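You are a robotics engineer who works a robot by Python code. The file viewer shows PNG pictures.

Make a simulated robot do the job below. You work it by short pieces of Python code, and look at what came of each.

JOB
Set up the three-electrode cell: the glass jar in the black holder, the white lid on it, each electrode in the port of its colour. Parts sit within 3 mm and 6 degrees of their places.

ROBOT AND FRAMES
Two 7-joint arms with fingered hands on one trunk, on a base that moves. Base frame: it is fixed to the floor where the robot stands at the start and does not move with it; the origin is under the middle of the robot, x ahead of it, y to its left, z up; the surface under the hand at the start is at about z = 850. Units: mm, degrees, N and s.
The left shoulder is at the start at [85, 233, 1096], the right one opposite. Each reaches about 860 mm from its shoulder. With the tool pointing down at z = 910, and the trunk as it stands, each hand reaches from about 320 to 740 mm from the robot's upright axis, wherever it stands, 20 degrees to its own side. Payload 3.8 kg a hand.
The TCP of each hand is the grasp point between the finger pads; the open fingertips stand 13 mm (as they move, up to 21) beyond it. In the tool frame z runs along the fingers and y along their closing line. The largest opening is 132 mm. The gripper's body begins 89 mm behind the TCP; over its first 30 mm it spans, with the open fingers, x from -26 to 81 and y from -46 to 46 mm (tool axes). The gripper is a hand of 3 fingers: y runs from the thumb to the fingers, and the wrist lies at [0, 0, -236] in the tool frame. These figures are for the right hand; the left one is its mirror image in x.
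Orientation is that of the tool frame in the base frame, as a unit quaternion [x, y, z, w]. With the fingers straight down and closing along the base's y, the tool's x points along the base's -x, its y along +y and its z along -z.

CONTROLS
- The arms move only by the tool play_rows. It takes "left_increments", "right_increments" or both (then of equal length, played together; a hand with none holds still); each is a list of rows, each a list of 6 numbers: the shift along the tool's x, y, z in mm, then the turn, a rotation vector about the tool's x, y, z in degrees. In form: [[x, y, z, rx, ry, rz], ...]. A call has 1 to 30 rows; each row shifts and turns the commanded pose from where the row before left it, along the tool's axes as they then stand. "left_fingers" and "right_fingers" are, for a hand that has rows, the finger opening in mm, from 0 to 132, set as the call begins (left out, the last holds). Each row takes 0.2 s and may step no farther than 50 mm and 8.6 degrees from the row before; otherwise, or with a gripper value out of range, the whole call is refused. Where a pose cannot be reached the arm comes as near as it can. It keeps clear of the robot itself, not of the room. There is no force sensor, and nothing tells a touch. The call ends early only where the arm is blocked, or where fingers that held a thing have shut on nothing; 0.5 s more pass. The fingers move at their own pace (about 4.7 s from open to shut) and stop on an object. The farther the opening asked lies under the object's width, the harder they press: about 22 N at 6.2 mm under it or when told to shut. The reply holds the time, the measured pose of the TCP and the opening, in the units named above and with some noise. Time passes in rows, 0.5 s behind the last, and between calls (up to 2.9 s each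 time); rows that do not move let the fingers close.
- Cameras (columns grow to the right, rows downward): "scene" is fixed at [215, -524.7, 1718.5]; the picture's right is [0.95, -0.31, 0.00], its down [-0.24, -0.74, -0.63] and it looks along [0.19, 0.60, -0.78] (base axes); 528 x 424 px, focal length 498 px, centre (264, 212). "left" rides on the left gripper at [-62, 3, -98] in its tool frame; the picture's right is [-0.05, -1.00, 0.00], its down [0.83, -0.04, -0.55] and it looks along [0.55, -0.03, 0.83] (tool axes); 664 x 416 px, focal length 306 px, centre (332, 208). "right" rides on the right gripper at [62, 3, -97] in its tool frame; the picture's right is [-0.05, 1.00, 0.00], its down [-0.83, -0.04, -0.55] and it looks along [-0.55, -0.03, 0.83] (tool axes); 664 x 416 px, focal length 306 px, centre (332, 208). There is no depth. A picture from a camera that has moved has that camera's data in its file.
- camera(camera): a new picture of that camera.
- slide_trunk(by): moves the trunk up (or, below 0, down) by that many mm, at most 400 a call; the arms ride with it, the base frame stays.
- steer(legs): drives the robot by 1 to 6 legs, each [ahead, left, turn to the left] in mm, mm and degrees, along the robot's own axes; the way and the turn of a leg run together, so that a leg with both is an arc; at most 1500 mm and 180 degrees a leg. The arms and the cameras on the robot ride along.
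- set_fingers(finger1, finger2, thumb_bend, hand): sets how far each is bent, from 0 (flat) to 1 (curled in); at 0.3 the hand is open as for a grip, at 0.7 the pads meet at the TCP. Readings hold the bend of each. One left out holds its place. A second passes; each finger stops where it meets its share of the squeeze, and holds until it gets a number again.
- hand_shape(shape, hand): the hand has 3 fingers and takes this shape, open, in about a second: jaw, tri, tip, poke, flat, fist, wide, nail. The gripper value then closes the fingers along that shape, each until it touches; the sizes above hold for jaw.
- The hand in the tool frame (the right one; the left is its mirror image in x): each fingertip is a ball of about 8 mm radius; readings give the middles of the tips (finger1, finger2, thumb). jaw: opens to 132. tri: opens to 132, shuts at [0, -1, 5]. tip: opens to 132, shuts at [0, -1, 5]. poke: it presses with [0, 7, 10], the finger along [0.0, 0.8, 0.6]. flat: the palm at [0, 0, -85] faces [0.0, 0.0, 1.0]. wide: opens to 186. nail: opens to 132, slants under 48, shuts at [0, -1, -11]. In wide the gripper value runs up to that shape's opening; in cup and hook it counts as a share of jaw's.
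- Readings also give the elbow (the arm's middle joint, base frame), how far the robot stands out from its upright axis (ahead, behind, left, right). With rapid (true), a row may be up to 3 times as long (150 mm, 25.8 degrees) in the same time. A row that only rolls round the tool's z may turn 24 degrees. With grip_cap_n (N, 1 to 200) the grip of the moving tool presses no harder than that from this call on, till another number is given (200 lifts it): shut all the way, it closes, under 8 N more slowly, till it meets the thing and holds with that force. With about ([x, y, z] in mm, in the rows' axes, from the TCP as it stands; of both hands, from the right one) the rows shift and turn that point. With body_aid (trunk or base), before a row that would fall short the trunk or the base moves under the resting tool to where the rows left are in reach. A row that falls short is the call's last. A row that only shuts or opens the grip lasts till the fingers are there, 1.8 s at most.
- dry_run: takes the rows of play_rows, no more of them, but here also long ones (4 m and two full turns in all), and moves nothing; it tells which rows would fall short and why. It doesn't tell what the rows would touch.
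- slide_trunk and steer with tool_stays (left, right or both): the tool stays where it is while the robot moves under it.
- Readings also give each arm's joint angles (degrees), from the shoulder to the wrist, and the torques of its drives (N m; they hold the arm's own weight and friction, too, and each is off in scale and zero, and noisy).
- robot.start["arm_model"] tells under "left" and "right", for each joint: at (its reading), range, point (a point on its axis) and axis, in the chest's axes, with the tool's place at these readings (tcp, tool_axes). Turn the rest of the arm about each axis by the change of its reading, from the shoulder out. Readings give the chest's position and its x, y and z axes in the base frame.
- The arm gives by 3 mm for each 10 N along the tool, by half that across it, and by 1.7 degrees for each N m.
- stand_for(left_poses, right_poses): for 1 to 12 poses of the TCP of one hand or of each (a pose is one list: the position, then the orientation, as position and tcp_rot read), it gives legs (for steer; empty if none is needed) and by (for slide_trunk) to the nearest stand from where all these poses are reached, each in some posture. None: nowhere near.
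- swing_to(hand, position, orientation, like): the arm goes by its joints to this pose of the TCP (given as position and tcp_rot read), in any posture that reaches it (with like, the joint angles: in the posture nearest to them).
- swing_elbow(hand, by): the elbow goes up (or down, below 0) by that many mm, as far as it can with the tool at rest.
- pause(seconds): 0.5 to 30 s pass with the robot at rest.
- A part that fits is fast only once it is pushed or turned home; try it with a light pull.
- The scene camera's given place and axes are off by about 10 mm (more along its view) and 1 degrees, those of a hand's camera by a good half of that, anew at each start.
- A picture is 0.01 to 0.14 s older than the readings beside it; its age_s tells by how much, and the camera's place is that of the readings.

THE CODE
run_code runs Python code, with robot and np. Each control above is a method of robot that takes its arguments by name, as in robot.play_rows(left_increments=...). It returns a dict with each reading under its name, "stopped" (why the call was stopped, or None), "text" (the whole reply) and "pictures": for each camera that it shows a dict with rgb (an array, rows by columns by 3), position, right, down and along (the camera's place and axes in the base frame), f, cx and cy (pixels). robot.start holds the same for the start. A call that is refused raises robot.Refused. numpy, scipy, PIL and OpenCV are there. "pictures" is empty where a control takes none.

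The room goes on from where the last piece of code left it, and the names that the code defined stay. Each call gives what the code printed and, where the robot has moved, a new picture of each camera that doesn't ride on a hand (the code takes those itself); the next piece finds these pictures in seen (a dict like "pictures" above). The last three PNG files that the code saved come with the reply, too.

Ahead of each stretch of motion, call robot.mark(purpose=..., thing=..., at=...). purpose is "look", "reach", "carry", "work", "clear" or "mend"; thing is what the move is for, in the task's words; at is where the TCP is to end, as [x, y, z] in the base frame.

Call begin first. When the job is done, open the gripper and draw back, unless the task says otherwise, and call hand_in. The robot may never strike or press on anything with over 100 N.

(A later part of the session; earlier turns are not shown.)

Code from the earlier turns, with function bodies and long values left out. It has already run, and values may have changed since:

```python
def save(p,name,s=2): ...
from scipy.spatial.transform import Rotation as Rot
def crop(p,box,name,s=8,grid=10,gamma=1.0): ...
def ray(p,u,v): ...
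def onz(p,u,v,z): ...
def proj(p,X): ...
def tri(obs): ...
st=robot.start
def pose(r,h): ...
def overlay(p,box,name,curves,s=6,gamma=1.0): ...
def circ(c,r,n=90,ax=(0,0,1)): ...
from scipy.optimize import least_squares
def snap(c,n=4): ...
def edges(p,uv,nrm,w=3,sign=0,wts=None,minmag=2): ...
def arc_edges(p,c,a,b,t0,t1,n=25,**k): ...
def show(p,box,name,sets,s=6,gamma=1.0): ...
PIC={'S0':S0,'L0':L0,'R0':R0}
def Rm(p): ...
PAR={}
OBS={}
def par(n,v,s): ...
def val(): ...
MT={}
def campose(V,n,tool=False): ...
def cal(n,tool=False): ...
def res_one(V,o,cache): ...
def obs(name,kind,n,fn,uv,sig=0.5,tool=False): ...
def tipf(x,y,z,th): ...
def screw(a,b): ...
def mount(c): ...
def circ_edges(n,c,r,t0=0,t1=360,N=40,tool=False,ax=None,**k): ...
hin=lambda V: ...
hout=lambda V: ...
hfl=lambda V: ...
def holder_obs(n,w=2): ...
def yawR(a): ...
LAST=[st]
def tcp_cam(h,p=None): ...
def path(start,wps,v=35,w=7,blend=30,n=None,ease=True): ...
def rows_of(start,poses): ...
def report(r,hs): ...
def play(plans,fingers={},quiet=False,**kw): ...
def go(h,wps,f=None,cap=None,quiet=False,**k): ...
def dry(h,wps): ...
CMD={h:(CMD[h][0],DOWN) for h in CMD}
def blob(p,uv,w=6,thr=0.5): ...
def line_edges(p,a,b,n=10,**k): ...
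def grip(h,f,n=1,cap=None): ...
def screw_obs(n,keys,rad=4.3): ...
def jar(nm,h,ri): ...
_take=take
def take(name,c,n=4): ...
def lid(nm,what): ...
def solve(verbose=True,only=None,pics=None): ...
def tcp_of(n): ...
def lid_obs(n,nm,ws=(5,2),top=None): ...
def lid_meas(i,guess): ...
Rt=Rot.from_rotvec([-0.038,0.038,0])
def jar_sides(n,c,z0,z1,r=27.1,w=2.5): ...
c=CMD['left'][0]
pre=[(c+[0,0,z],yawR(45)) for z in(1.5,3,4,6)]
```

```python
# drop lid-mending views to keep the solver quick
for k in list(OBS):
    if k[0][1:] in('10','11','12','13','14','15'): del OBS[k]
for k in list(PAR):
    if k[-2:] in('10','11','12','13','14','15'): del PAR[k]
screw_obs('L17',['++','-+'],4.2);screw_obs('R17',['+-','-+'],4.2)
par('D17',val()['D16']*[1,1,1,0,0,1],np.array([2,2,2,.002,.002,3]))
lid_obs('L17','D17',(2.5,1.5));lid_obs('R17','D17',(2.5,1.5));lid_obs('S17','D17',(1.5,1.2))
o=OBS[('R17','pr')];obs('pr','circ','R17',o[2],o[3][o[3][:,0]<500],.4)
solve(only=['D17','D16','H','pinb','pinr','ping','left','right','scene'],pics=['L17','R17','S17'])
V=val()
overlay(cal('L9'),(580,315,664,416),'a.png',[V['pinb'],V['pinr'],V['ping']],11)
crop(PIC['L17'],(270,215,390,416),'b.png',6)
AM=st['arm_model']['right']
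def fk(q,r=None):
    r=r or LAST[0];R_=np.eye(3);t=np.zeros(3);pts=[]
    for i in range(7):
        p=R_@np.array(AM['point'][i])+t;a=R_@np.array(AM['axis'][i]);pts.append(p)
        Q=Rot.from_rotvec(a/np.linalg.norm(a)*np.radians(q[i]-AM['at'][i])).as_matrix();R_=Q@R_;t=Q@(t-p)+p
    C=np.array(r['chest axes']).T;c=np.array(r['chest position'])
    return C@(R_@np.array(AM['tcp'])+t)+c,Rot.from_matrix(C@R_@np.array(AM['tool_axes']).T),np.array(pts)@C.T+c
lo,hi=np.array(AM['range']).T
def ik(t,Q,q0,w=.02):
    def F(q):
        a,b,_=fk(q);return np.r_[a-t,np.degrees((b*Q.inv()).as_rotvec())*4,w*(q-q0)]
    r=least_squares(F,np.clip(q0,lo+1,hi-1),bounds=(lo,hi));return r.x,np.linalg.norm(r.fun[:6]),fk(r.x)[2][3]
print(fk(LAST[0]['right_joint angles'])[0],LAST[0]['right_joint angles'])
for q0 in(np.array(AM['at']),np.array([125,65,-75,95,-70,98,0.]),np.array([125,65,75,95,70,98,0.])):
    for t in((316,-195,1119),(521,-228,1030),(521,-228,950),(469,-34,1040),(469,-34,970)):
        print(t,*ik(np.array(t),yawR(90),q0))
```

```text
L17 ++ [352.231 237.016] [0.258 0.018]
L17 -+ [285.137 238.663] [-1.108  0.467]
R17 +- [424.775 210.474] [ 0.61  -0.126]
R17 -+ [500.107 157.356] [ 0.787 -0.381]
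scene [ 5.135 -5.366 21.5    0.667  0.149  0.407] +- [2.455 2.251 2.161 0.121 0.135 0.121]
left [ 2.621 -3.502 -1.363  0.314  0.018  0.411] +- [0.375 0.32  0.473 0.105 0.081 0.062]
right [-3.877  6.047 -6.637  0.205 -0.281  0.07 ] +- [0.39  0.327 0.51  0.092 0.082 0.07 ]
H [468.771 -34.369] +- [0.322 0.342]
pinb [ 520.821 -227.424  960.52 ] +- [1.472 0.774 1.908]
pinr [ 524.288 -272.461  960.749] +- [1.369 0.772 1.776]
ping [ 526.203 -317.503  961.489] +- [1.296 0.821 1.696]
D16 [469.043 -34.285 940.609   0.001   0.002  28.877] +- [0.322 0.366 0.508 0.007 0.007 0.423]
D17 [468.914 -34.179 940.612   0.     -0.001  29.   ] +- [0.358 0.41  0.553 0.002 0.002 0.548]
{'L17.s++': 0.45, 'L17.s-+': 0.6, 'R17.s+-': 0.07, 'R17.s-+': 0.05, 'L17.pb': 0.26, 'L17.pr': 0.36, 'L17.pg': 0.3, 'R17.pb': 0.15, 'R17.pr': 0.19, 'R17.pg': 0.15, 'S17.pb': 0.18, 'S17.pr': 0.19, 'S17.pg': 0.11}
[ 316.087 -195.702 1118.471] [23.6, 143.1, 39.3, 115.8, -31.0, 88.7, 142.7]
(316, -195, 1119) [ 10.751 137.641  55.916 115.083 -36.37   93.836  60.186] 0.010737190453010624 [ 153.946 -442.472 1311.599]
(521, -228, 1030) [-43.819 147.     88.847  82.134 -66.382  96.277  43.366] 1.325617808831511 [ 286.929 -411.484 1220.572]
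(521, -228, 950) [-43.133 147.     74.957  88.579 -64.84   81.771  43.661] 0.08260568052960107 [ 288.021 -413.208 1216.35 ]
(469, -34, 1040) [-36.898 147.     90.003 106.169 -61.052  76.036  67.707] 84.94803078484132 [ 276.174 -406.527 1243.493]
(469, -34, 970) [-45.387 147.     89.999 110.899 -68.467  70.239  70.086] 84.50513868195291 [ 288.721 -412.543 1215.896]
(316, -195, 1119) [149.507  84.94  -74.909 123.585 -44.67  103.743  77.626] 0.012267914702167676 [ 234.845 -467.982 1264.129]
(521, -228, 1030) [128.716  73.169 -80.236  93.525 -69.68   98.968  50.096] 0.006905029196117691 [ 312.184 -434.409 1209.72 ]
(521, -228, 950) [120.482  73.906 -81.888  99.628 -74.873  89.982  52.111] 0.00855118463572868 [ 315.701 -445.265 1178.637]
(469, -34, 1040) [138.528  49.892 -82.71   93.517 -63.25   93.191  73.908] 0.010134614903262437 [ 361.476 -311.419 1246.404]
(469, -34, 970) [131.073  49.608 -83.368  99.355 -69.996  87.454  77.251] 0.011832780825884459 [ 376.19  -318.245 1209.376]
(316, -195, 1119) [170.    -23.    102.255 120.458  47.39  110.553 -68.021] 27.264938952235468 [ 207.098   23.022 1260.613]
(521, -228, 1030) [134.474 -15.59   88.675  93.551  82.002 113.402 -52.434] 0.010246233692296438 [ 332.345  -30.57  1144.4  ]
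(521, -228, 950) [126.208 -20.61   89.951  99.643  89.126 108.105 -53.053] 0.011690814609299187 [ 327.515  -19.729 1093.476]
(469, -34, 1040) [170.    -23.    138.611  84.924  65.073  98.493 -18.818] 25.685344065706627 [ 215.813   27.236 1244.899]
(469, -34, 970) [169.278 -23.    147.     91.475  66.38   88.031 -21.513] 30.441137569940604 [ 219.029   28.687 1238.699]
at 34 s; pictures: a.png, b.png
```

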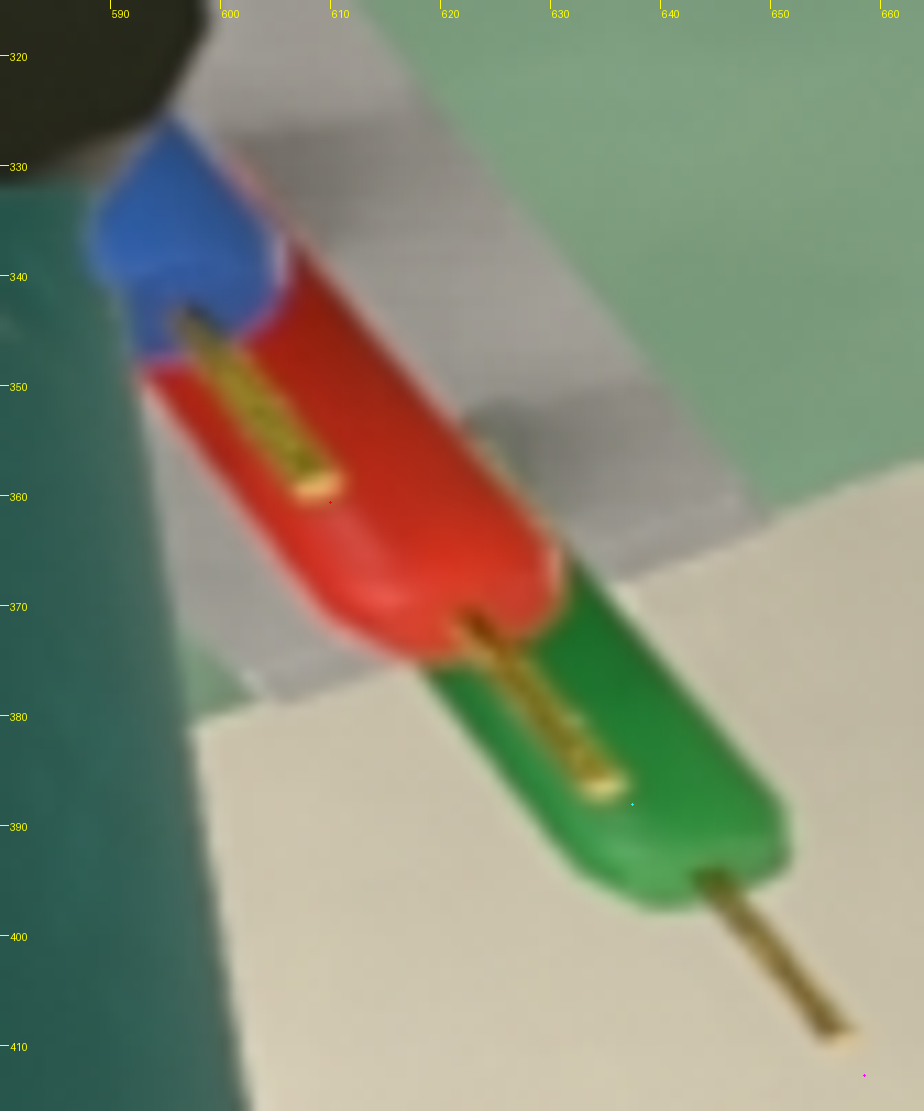

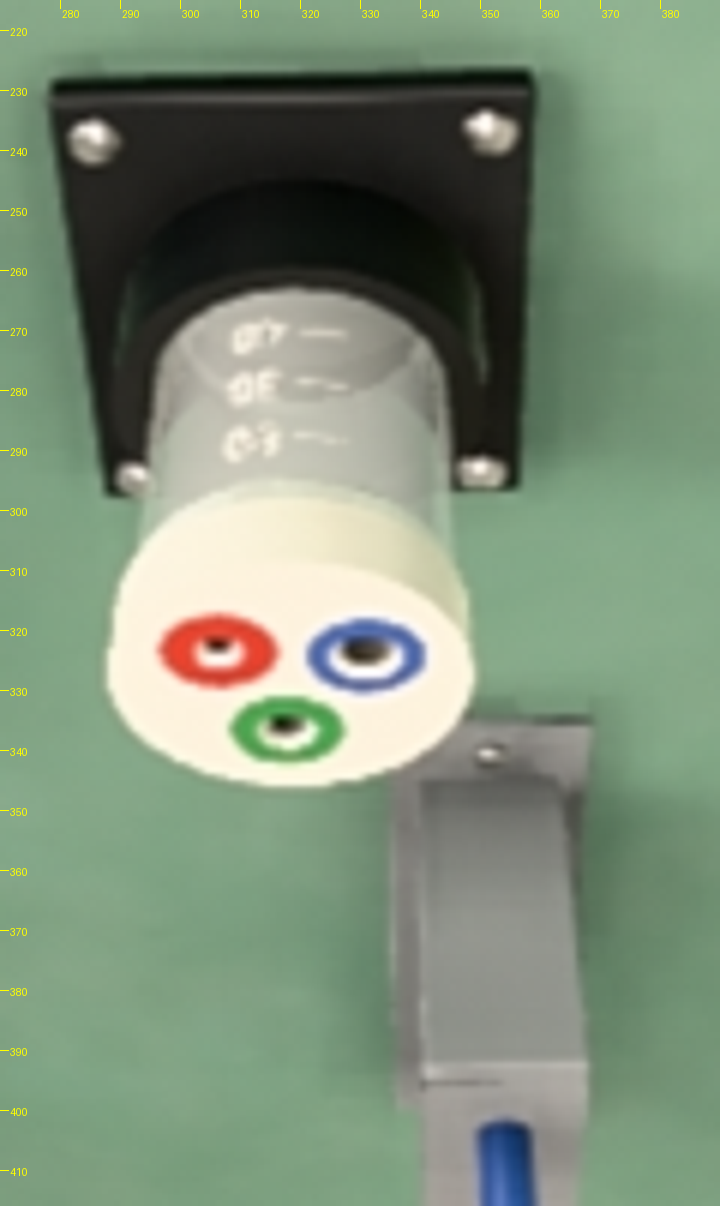

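```python
par('Ed',[13,26,6],np.array([4,5,1.]))  # pin length, cap length, cap radius
pin=lambda k,i:(lambda V:V['pin'+k]-[0,0,V['Ed'][:i].sum()])
for k,u,u2 in zip('brg',((608.8,359.1),(634.7,386.4),(656.2,409.3)),((596.7,343.8),(622.4,371.2),(644.2,394.5))):
    obs('pin'+k,'pt','L9',pin(k,0),u,.5);obs('cap'+k,'pt','L9',pin(k,1),u2,.7)
for k,u2 in zip('brg',((319.8,265.8),(283.6,269.2),(247.8,271.8))): obs('cap'+k,'pt','R0',pin(k,1),u2,.8)
capc=lambda k:(lambda V:(pin(k,2)(V),V['Ed'][2]))
obs('cb','circ','R0',capc('b'),[(320.5,246.8),(317,248),(324,248)],.5);obs('cr','circ','R0',capc('r'),[(286.3,249.8),(283,251),(290,251.3)],.5);obs('cg','circ','R0',capc('g'),[(252.6,252.8),(256.5,254.5)],.5)
obs('cb','circ','L17',capc('b'),[(354,401.4),(350.5,402.5),(357.5,402.3)],.5)
obs('sb','cyl','L17',capc('b'),np.r_[line_edges(PIC['L17'],(349.3,405),(350,414),6,w=2),line_edges(PIC['L17'],(358.7,405),(359.5,414),6,w=2)],.5)
obs('sg','cyl','L9',capc('g'),np.r_[line_edges(PIC['L9'],(619,377.5),(631,392.5),8,w=2),line_edges(PIC['L9'],(634,368.5),(649.5,386),8,w=2)],.5)
solve(only=['pinb','pinr','ping','Ed'],pics=['L9','R0','L17'])
qa=np.array(LAST[0]['right_joint angles']);qb=ik(np.array([525,-227,1000]),yawR(90),np.array([125,65,-75,95,-70,98,0.]))[0]
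for s in np.linspace(0,1,11):
    t,Q,pts=fk(qa+(qb-qa)*s);print(round(s,1),t,Q.apply([0,0,1]),pts[3])
print(qb)
```

```text
pinb [ 521.061 -227.248  960.084] +- [0.471 0.617 0.647]
pinr [ 523.986 -272.303  960.02 ] +- [0.536 0.672 0.689]
ping [ 526.778 -317.6    959.893] +- [0.565 0.764 0.732]
Ed [ 9.831 28.46   6.173] +- [0.248 0.552 0.163]
{'R0.t1': 0.58, 'R0.t2': 0.55, 'R0.th': 0.41, 'R0.s++': 0.16, 'R0.s+-': 0.09, 'R0.s-+': 0.11, 'R0.s--': 0.38, 'R0.pinb': 0.1, 'R0.pinr': 0.28, 'R0.ping': 0.32, 'R0.hin': 0.32, 'R0.hout': 0.25, 'R0.hfl': 0.11, 'L9.s++': 0.08, 'L9.s+-': 0.05, 'L9.s-+': 0.03, 'L9.pb': 0.14, 'L9.pr': 0.07, 'L9.pg': 0.09, 'L17.s++': 0.44, 'L17.s-+': 0.6, 'L17.pb': 0.26, 'L17.pr': 0.37, 'L17.pg': 0.3, 'L9.pinb': 0.04, 'L9.capb': 0.1, 'L9.pinr': 0.07, 'L9.capr': 0.12, 'L9.ping': 0.07, 'L9.capg': 0.04, 'R0.capb': 0.08, 'R0.capr': 0.16, 'R0.capg': 0.21, 'R0.cb': 0.04, 'R0.cr': 0.08, 'R0.cg': 0.07, 'L17.cb': 0.1, 'L17.sb': 0.09, 'L9.sg': 0.07}
0.0 [ 316.087 -195.702 1118.471] [ 0.001  0.002 -1.   ] [ 122.959 -423.851 1335.581]
0.1 [ 340.47  -242.081 1134.096] [ 0.084  0.093 -0.992] [ 102.666 -460.264 1310.651]
0.2 [ 360.358 -283.952 1136.584] [ 0.139  0.18  -0.974] [  94.268 -491.773 1278.82 ]
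0.3 [ 379.756 -315.637 1126.193] [ 0.166  0.259 -0.951] [  98.759 -516.481 1244.008]
0.4 [ 401.022 -333.077 1106.047] [ 0.162  0.326 -0.931] [ 115.725 -532.816 1210.431]
0.5 [ 424.353 -334.75  1080.707] [ 0.133  0.371 -0.919] [ 143.358 -539.69  1182.113]
0.6 [ 448.264 -322.055 1054.678] [ 0.086  0.384 -0.919] [ 178.641 -536.619 1162.426]
0.7 [ 470.756 -299.047 1031.436] [ 0.034  0.357 -0.933] [ 217.703 -523.768 1153.716]
0.8 [ 490.602 -271.532 1013.292] [-0.009  0.284 -0.959] [ 256.262 -501.921 1157.079]
0.9 [ 508.122 -245.756 1002.047] [-0.024  0.163 -0.986] [ 290.099 -472.39  1172.299]
1.0 [ 525.003 -227.002 1000.001] [-0.  0. -1.] [ 315.489 -436.869 1197.954]
[125.633  73.076 -80.877  95.202 -71.587  95.593  50.487]
at 34 s; pictures: none, as the robot has not moved
```

```python
robot.mark(purpose='reach',thing='blue electrode',at=[524.5,-227.3,945])
go('right',[((365,-255,1110),yawR(22))],f=24,n=5,ease=False)
r=robot.swing_to(hand='right',position=[524.5,-227.3,1005],orientation=yawR(90).as_quat().tolist(),like=[float(x) for x in qb])
CMD['right']=(np.array([524.5,-227.3,1005]),yawR(90));report(r,['right','left'])
take('R18','right');take('L18','left');take('S18','scene');save(PIC['R18'],'right.png')
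```

```text
t 35.7 stopped None base [1.2, 1.9, 0.1] trunk [-385.0, 97.0]
right cmd [ 365. -255. 1110.] cam [ 367.335 -255.074 1110.813] read [367.1, -255.8, 1110.3] rot err [ 0.303 -0.007 -0.005] grip 60.1 
  tips [[12.0, 32.4, 5.0], [-12.6, 32.0, 4.7], [-0.4, -45.2, 3.9]] bend [0.55, 0.55, 0.48] 
  q [14.0, 134.9, 42.1, 108.8, -41.9, 94.5, 114.5] tau [6.8, 6.48, 4.84, -2.75, -0.12, -0.13, -0.01] elbow [150.5, -454.8, 1296.0]
t 40.1 stopped None base [1.2, 1.9, 0.1] trunk [-385.0, 97.0]
right cmd [ 524.5 -227.3 1005. ] cam [ 522.448 -227.16  1006.141] read [524.9, -226.7, 1004.6] rot err [-0.046  0.03  -0.212] grip 23.7 
  tips [[11.8, 20.0, 5.0], [-11.5, 19.7, 5.2], [0.3, -21.1, 4.2]] bend [0.63, 0.63, 0.63] 
  q [126.5, 73.3, -81.4, 95.0, -71.1, 95.7, 50.4] tau [13.6, 2.63, 6.38, -0.45, -0.12, -0.06, 0.02] elbow [313.8, -434.7, 1203.5]
left cmd [ 469.  160. 1025.] cam [ 468.529  160.748 1023.768] read [469.3, 160.0, 1023.8] rot err [-0.09  -0.128  0.285] grip 83.2 
  tips [[-11.7, 49.3, 5.4], [12.1, 49.7, 5.4], [0.3, -52.2, 3.8]] bend [0.44, 0.44, 0.45] 
  q [130.3, 69.7, -78.2, 105.3, -66.8, 96.1, 66.1] tau [14.94, 1.1, 5.44, -4.03, 0.25, 0.17, -0.05] elbow [325.6, 417.2, 1217.7]
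at 40 s; pictures: scene, right.png
```

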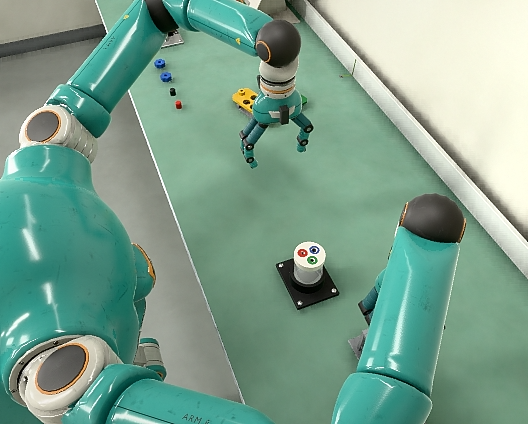

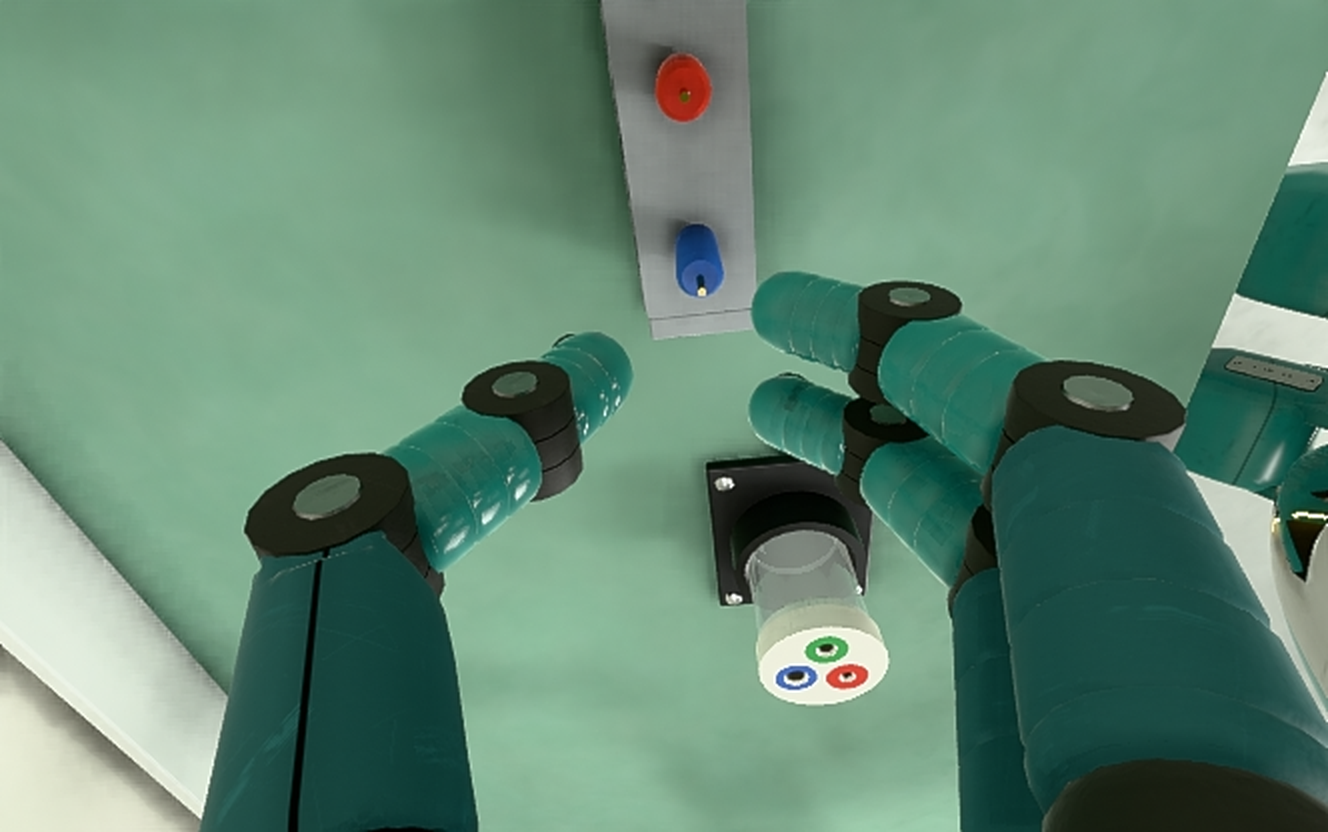

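```python
R18=PIC['R18'];V=val()
screw_obs('R18',['+-'],4.2);lid_obs('R18','D17',(3.5,1.5))
def ball_edges(n,c,r,t0,t1,w=3):
    p=cal(n,True);c=np.array(c,float);uv=proj(p,c);rr=r*p['f']/((c-p['position'])@p['along'])
    return arc_edges(p,uv,rr,rr,t0,t1,24,w=w)
b1=ball_edges('R18',[12,20,5.3],7.3,85,240);b2=ball_edges('R18',[-12,20,5.3],7.3,115,240);b3=ball_edges('R18',[0,-21,4.2],8.4,-35,105)
show(R18,(260,100,440,240),'a.png',[b1,b2,b3,proj(cal('R18'),[pin('b',i)(V) for i in range(3)])],8)
show(R18,(315,15,370,70),'b.png',[proj(cal('R18'),[pin('r',i)(V) for i in range(3)])],12)
p=cal('R18',True)
def onx(p,u,v,x):
    o,d=ray(p,u,v); return o+d*(x-o[0])/d[0]
print('finger knuckles',onx(p,454.5,148.5,21),onx(p,548.5,196.5,23.5),'thumb',onx(p,257.5,192.5,10),onx(p,164,248,13))
```

```text
R18 +- [362.081 241.902] [2.566 0.637]
finger knuckles [ 21.     35.121 -12.898] [ 23.5    44.091 -47.242] thumb [ 10.    -30.028 -16.272] [ 13.    -46.69  -47.101]
at 40 s; pictures: a.png, b.png
```

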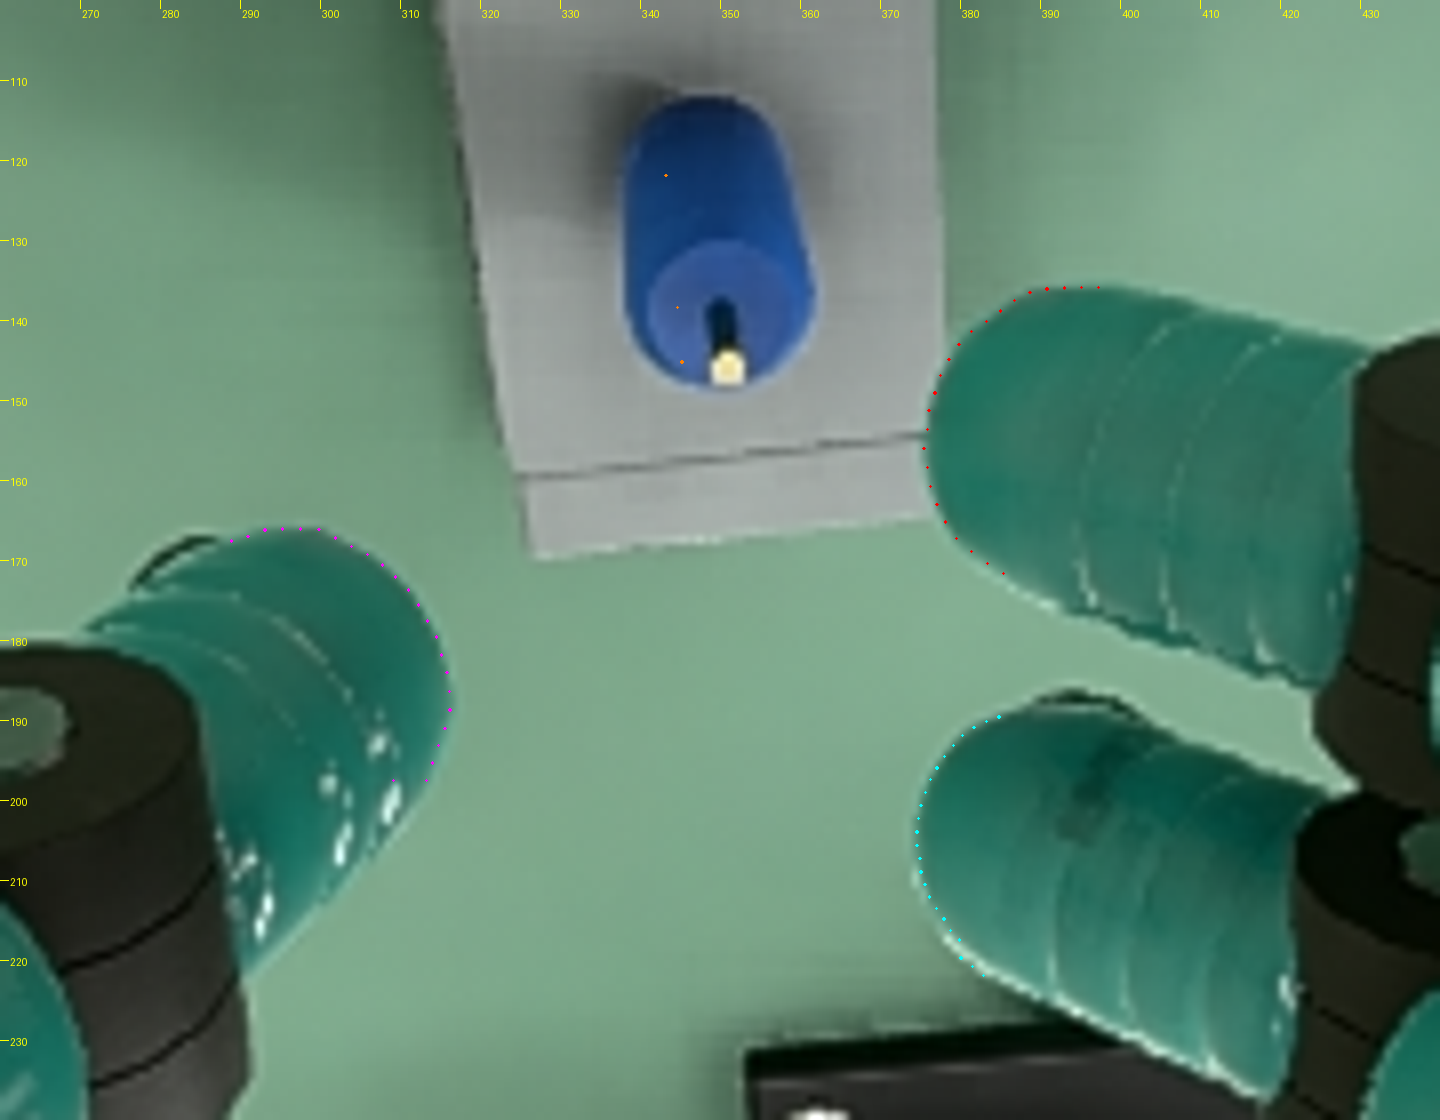

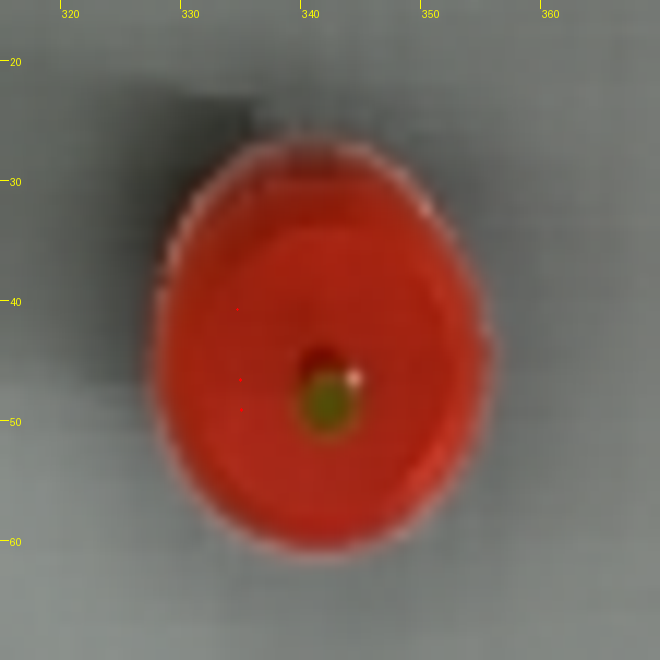

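```python
def setn(n):
    p=PIC[n];d=(p['tcp'][0]-tcp_cam(p['cam'],p)[0])/2
    old=PAR.get('n_'+n);par('n_'+n,np.r_[d,0,0,0],np.array([.7,.7,.7,.09,.09,.09]))
    if old is not None: PAR['n_'+n][0]=old[0]
for k in list(PAR):
    if k.startswith('n_'): setn(k[2:])
setn('R18')
def take(name,c,n=4):
    p=_take(name,c,n)
    if c!='scene': p['cmd']=CMD[c];setn(name)
    return p
obs('pinb','pt','R18',pin('b',0),(351,145.9),.4);obs('capb','pt','R18',pin('b',1),(350.2,139),.4)
obs('pinr','pt','R18',pin('r',0),(342.2,48.6),.4);obs('capr','pt','R18',pin('r',1),(341.8,46.3),.5)
obs('cb','circ','R18',capc('b'),arc_edges(R18,(348,122),10.2,10,25,155,12,w=2),.4)
obs('sb','cyl','R18',capc('b'),np.r_[line_edges(R18,(337.7,124),(337.8,136),8,w=2),line_edges(R18,(358.3,122),(361.3,133),8,w=2)],.4)
par('tip18',[19.9,5.2,-21.1,4.2],.35)
obs('t1','sph','R18',lambda V:(np.array([12,*V['tip18'][:2]]),V['rtip'][0]),b1,.5,True);obs('t2','sph','R18',lambda V:(np.array([-12,*V['tip18'][:2]]),V['rtip'][0]),b2,.5,True);obs('th','sph','R18',lambda V:(np.array([0,*V['tip18'][2:]]),V['rtip'][1]),b3[2:],.5,True)
solve(only=['pinb','pinr','ping','Ed','right','tip18','rtip','D17'],pics=['R18'])
t,q=tcp_of('R18');V=val();print(t,V['n_R18'],'cap top in tool',q.inv().apply(pin('b',1)(V)-t),fk(LAST[0]['right_joint angles'])[0],MT['right'][0],MT['left'][0])
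```

```text
right [-4.129  6.03  -7.07   0.242 -0.294  0.056] +- [0.279 0.245 0.444 0.085 0.074 0.062]
rtip [7.413 8.539] +- [0.121 0.159]
pinb [ 520.475 -227.55   960.666] +- [0.365 0.409 0.539]
pinr [ 523.268 -272.64   960.672] +- [0.401 0.464 0.606]
ping [ 526.08  -317.941  960.57 ] +- [0.473 0.689 0.679]
D17 [468.559 -34.246 940.839   0.     -0.     28.797] +- [0.311 0.352 0.463 0.002 0.002 0.495]
Ed [ 9.822 28.529  6.295] +- [0.235 0.452 0.082]
tip18 [ 19.619   5.153 -20.801   4.316] +- [0.224 0.262 0.228 0.273]
{'R18.s+-': 0.05, 'R18.pb': 0.21, 'R18.pr': 0.14, 'R18.pg': 0.18, 'R18.pinb': 0.1, 'R18.capb': 0.12, 'R18.pinr': 0.07, 'R18.capr': 0.12, 'R18.cb': 0.39, 'R18.sb': 0.18, 'R18.t1': 0.42, 'R18.t2': 0.66, 'R18.th': 0.25}
[ 524.571 -226.943 1004.92 ] [ 1.98   0.198 -1.15  -0.002 -0.031  0.026] cap top in tool [ 0.582  4.101 54.076] [ 525.459 -227.449 1005.069] [ 62.537   2.373 -96.484] [-61.949   2.84  -97.932]
at 40 s; pictures: none, as the robot has not moved
```

```python
c=CMD['right'][0]
go('right',[(c+[-.4,-.6,-59],yawR(90))],f=16,v=22)
take('R19','right');crop(PIC['R19'],(230,90,470,270),'right.png',6)
```

```text
t 41.5 stopped None base [1.2, 1.9, 0.1] trunk [-385.0, 97.0]
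right cmd [ 524.1 -227.9  946. ] cam [ 522.574 -229.031  945.585] read [523.6, -227.4, 946.0] rot err [-0.032 -0.085 -0.33 ] grip 15.0 
  tips [[12.1, 16.0, 4.3], [-11.5, 15.5, 4.9], [0.3, -16.7, 4.3]] bend [0.65, 0.65, 0.66] 
  q [120.4, 73.8, -82.6, 99.3, -75.1, 89.2, 51.9] tau [13.72, 2.9, 6.64, -0.68, -0.05, -0.05, -0.08] elbow [316.3, -444.8, 1176.7]
at 42 s; pictures: scene, right.png
```

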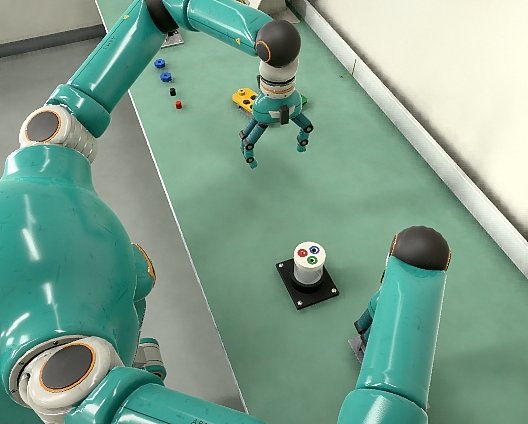

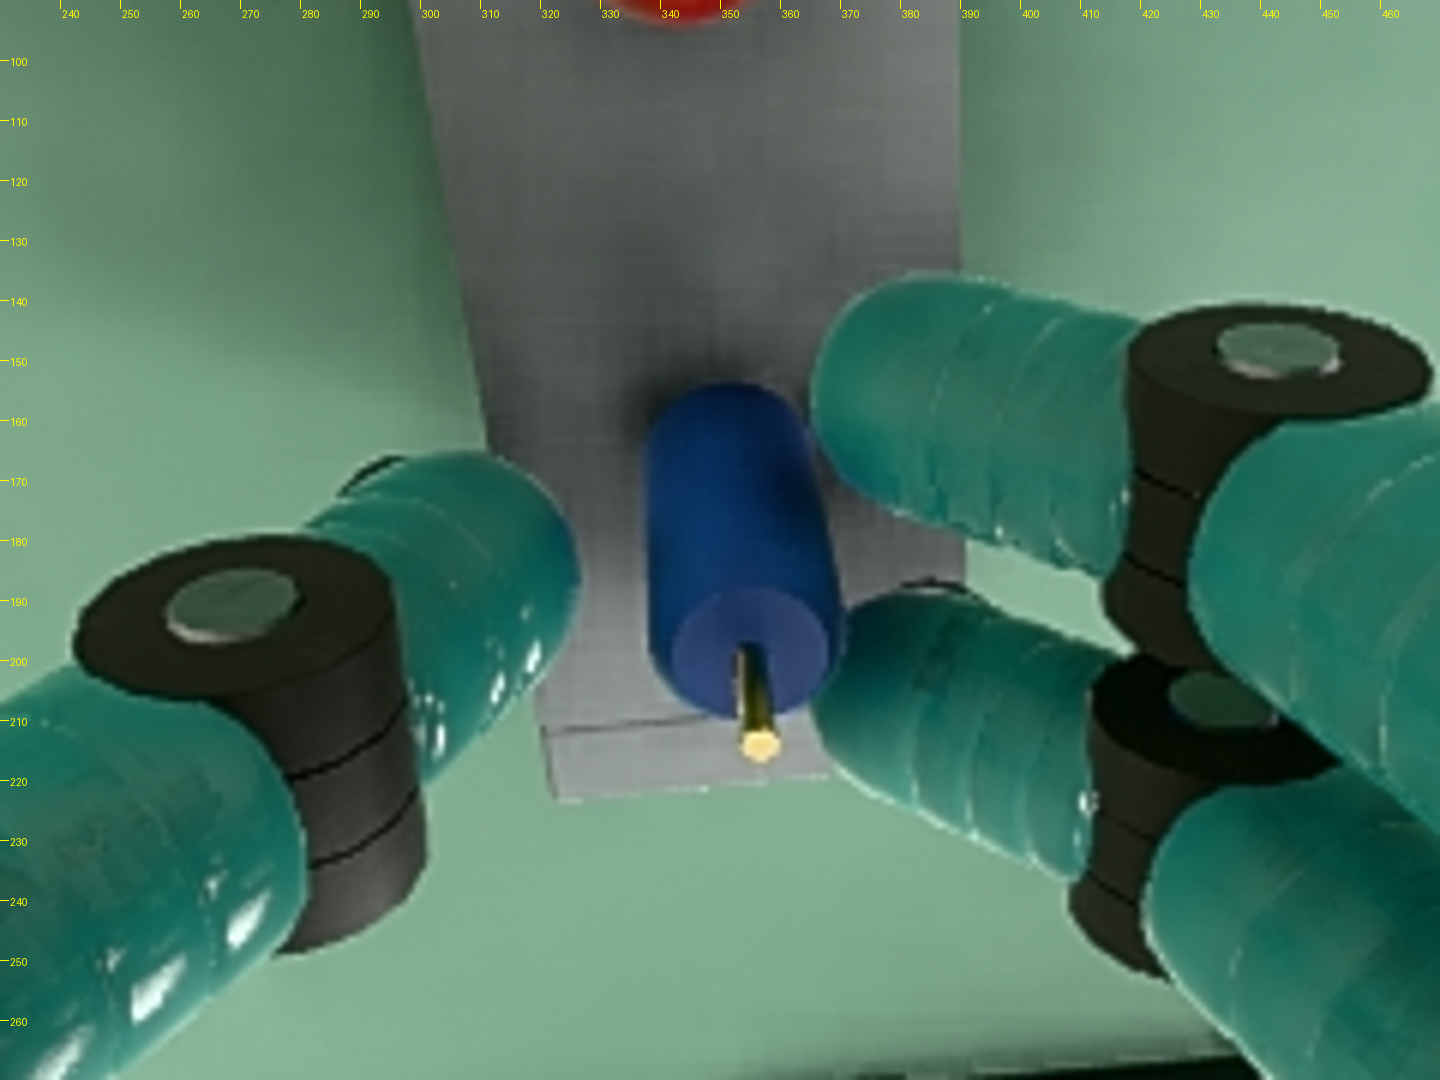

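```python
R19=PIC['R19']
obs('pinb','pt','R19',pin('b',0),(356.6,214),.4);obs('capb','pt','R19',pin('b',1),(355,199.1),.4)
obs('cb','circ','R19',capc('b'),arc_edges(R19,(351.2,166),13.5,12.4,25,155,12,w=2),.4)
obs('sb','cyl','R19',capc('b'),np.r_[line_edges(R19,(337.6,168),(338,194),8,w=2),line_edges(R19,(366.3,173),(370,189),8,w=2)],.4)
screw_obs('R19',['+-'],4.2);lid_obs('R19','D17',(3.5,1.5))
solve(only=['pinb','Ed','right'],pics=['R19'])
t,q=tcp_of('R19');V=val();print(t,'cap top in tool',q.inv().apply(pin('b',1)(V)-t))
save(R19,'right.png')
```

```text
R19 +- [366.633 286.045] [0.479 0.746]
right [-4.248  6.104 -6.969  0.249 -0.268  0.055] +- [0.267 0.235 0.44  0.08  0.068 0.06 ]
pinb [ 520.348 -227.46   960.91 ] +- [0.322 0.366 0.49 ]
Ed [ 9.883 28.478  6.368] +- [0.202 0.322 0.057]
{'R19.pinb': 0.18, 'R19.capb': 0.03, 'R19.cb': 0.38, 'R19.sb': 0.14, 'R19.s+-': 0.13, 'R19.pb': 0.13, 'R19.pr': 0.12, 'R19.pg': 0.16}
[ 523.578 -228.274  945.248] cap top in tool [-0.794  3.226 -5.784]
at 42 s; pictures: right.png
```

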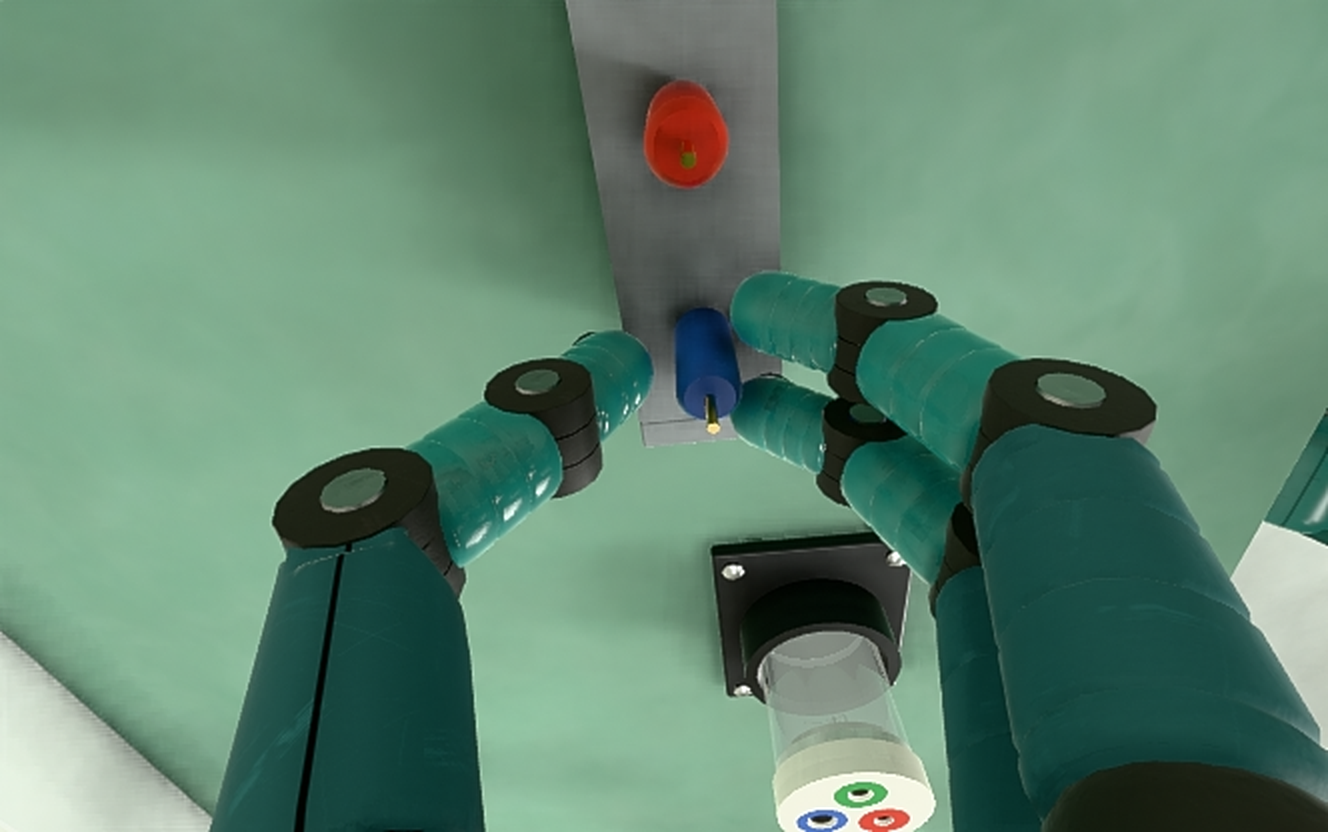

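```python
c=CMD['right'][0]+[.3,.7,0]
play({'right':[(c,yawR(90))]*4},{'right':0},grip_cap_n=9)
take('R20','right');crop(PIC['R20'],(230,90,470,270),'right.png',6)
```

```text
t 43.3 stopped None base [1.2, 1.9, 0.1] trunk [-385.0, 97.0]
right cmd [ 524.4 -227.2  946. ] cam [ 522.899 -227.411  945.991] read [523.4, -227.2, 945.1] rot err [ 0.057 -0.    -0.162] grip 2.0 
  tips [[12.0, 8.7, 4.9], [-12.0, 8.9, 5.0], [0.2, -9.7, 4.6]] bend [0.7, 0.69, 0.7] 
  q [120.4, 73.6, -82.6, 99.2, -75.1, 89.2, 51.9] tau [14.16, 3.28, 6.73, -0.53, -0.08, -0.02, -0.04] elbow [316.3, -442.2, 1179.5]
at 43 s; pictures: scene, right.png
```

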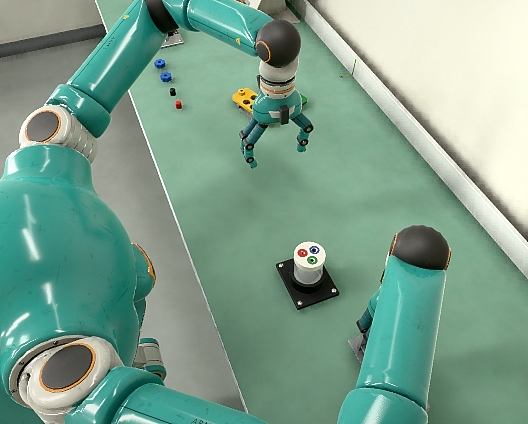

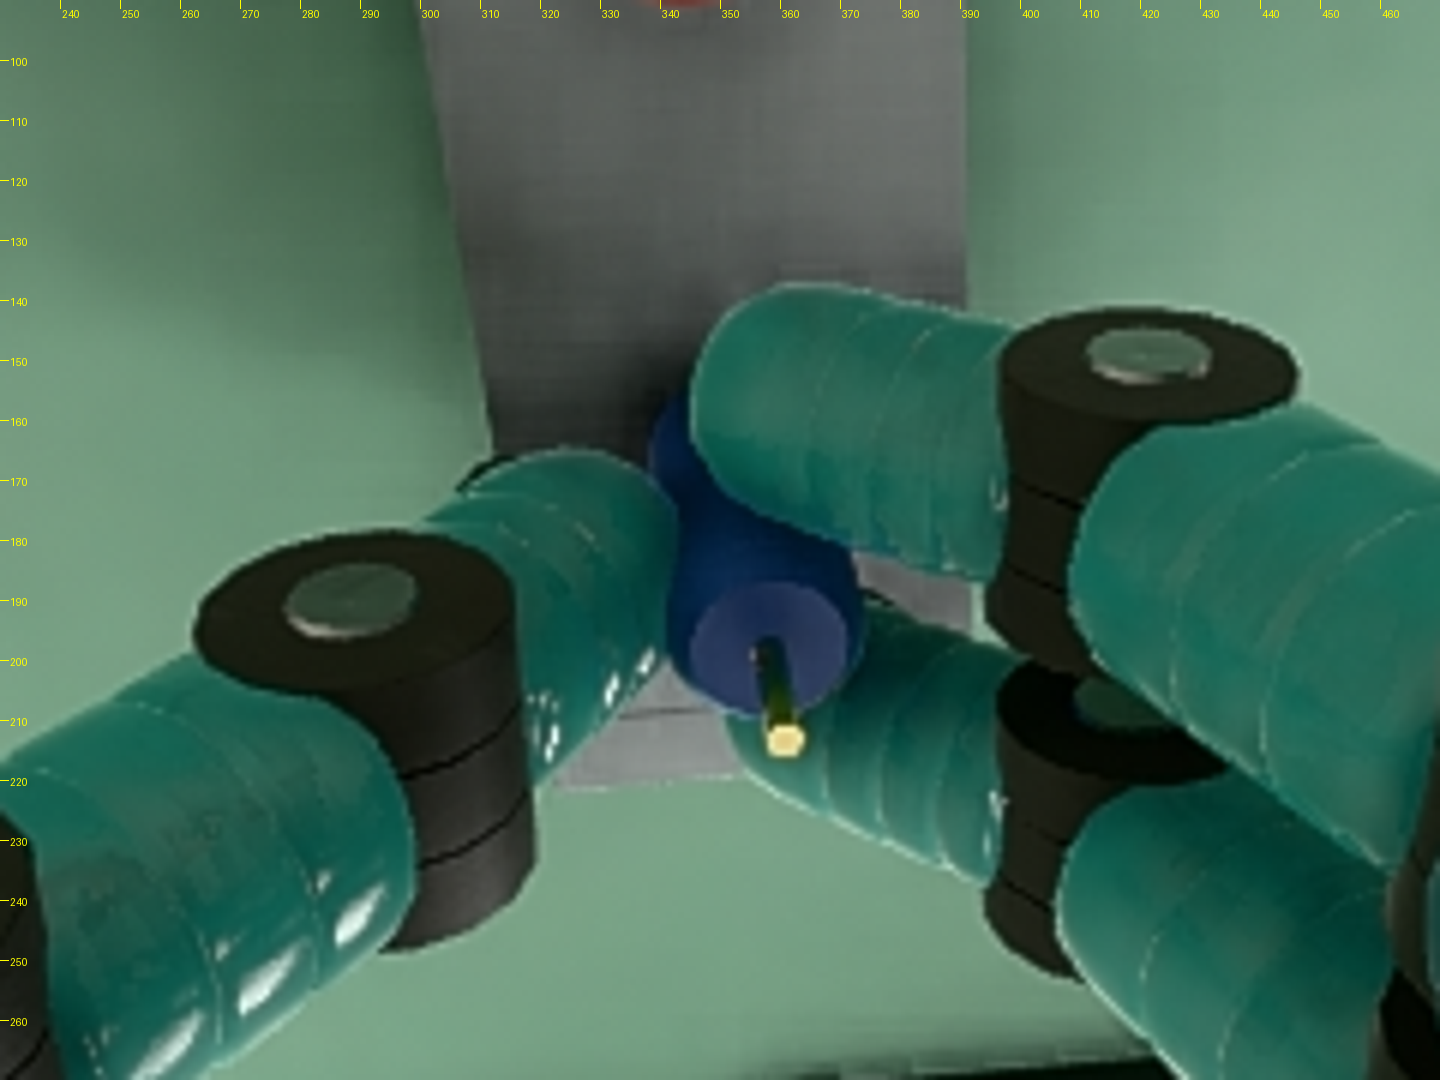

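```python
V=val();pb_=lid('D17','b')(V)[0];print(pb_)
robot.mark(purpose='carry',thing='blue electrode',at=[float(pb_[0]+4),float(pb_[1]),964])
c=CMD['right'][0]
go('right',[(c+[.4,0,8],yawR(90)),(c+[.4,0,85],yawR(90))],v=14)
take('R21','right');take('L21','left');take('S21','scene');crop(PIC['R21'],(230,60,470,270),'right.png',6)
```

```text
[480.333 -27.758 940.918]
t 45.4 stopped None base [1.2, 1.9, 0.1] trunk [-385.0, 97.0]
right cmd [ 524.8 -227.2 1031. ] cam [ 522.95  -229.071 1030.746] read [524.8, -226.5, 1030.2] rot err [ 0.138 -0.104 -0.221] grip 2.0 
  tips [[12.0, 8.7, 4.9], [-12.0, 8.9, 5.0], [0.2, -9.7, 4.6]] bend [0.7, 0.69, 0.7] 
  q [128.9, 72.8, -80.7, 92.7, -69.7, 98.7, 49.7] tau [14.07, 1.47, 6.45, -1.09, -0.05, 0.07, -0.02] elbow [311.8, -431.5, 1213.5]
at 45 s; pictures: scene, right.png
```

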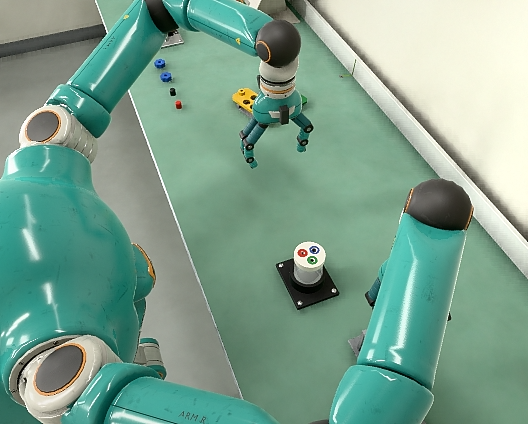

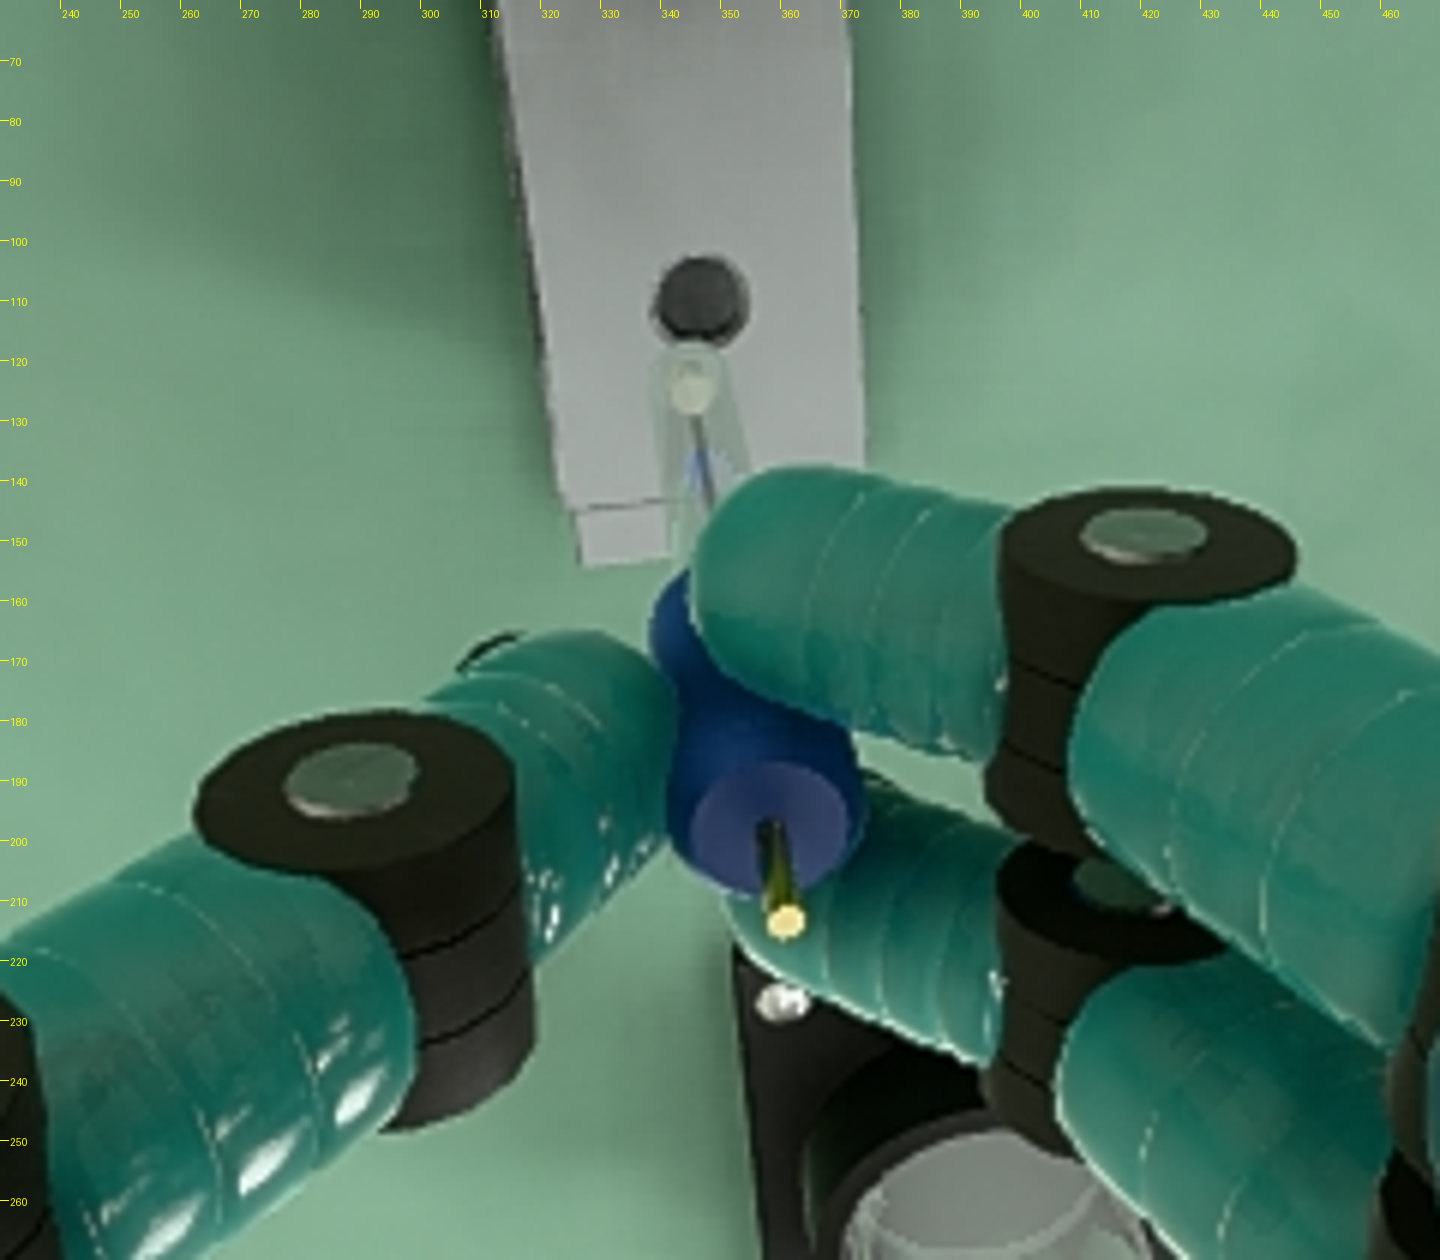

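```python
p=cal('R21',True)
top=onx(p,358.2,198,-.3);tip=onx(p,345.2,122.8,-.3);print(top,tip,onx(p,360.8,213.2,-.3))
ax=(tip-top)/np.linalg.norm(tip-top);print(np.degrees(ax))
assert 70<tip[2]<100
def upright(ax,yaw):
    Q=yawR(yaw);a=Q.apply(ax);v=np.cross(a,[0,0,-1]);return Rot.from_rotvec(v/np.linalg.norm(v)*np.arcsin(np.linalg.norm(v)))*Q
Q=upright(ax,90);T=pb_+[0,0,12]-Q.apply(tip)+[.5,.3,0];print(T)
c=CMD['right'][0]
dry('right',[((c[0]-8,c[1]+35,T[2]+15),Q),(T+[0,0,15],Q),(T,Q),(T-[0,0,80],Q)])
go('right',[((c[0]-8,c[1]+35,T[2]+15),yawR(90)),(T+[0,0,15],Q),(T,Q)],v=26,blend=25)
take('R22','right');take('L22','left');take('S22','scene');crop(PIC['R22'],(250,20,470,230),'a.png',6);crop(PIC['L22'],(275,290,385,416),'b.png',9)
```

```text
[-0.3    4.454 -5.85 ] [-0.3    2.387 84.485] [ -0.3     4.679 -16.144]
[-0.    -1.311 57.281]
[ 485.151  -27.758 1037.326]
every row is in reach
right fingertips at the last pose, as now bent (base frame): [[477.0, -40.0, 952.0], [476.0, -16.0, 952.0], [494.0, -28.0, 953.0]]
t 48.0 stopped None base [1.2, 1.9, 0.1] trunk [-385.0, 97.0]
right cmd [ 485.151  -27.758 1037.326] cam [ 484.887  -27.595 1037.064] read [485.9, -27.5, 1036.7] rot err [ 0.114  0.017 -0.29 ] grip 2.0 
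  tips [[12.0, 8.7, 4.9], [-12.0, 8.9, 5.0], [0.2, -9.7, 4.6]] bend [0.7, 0.69, 0.7] 
  q [135.3, 47.1, -79.6, 88.0, -65.3, 96.1, 71.9] tau [15.29, 4.29, 6.37, -0.98, -0.07, -0.09, -0.04] elbow [372.1, -297.6, 1231.7]
at 48 s; pictures: scene, a.png, b.png
```

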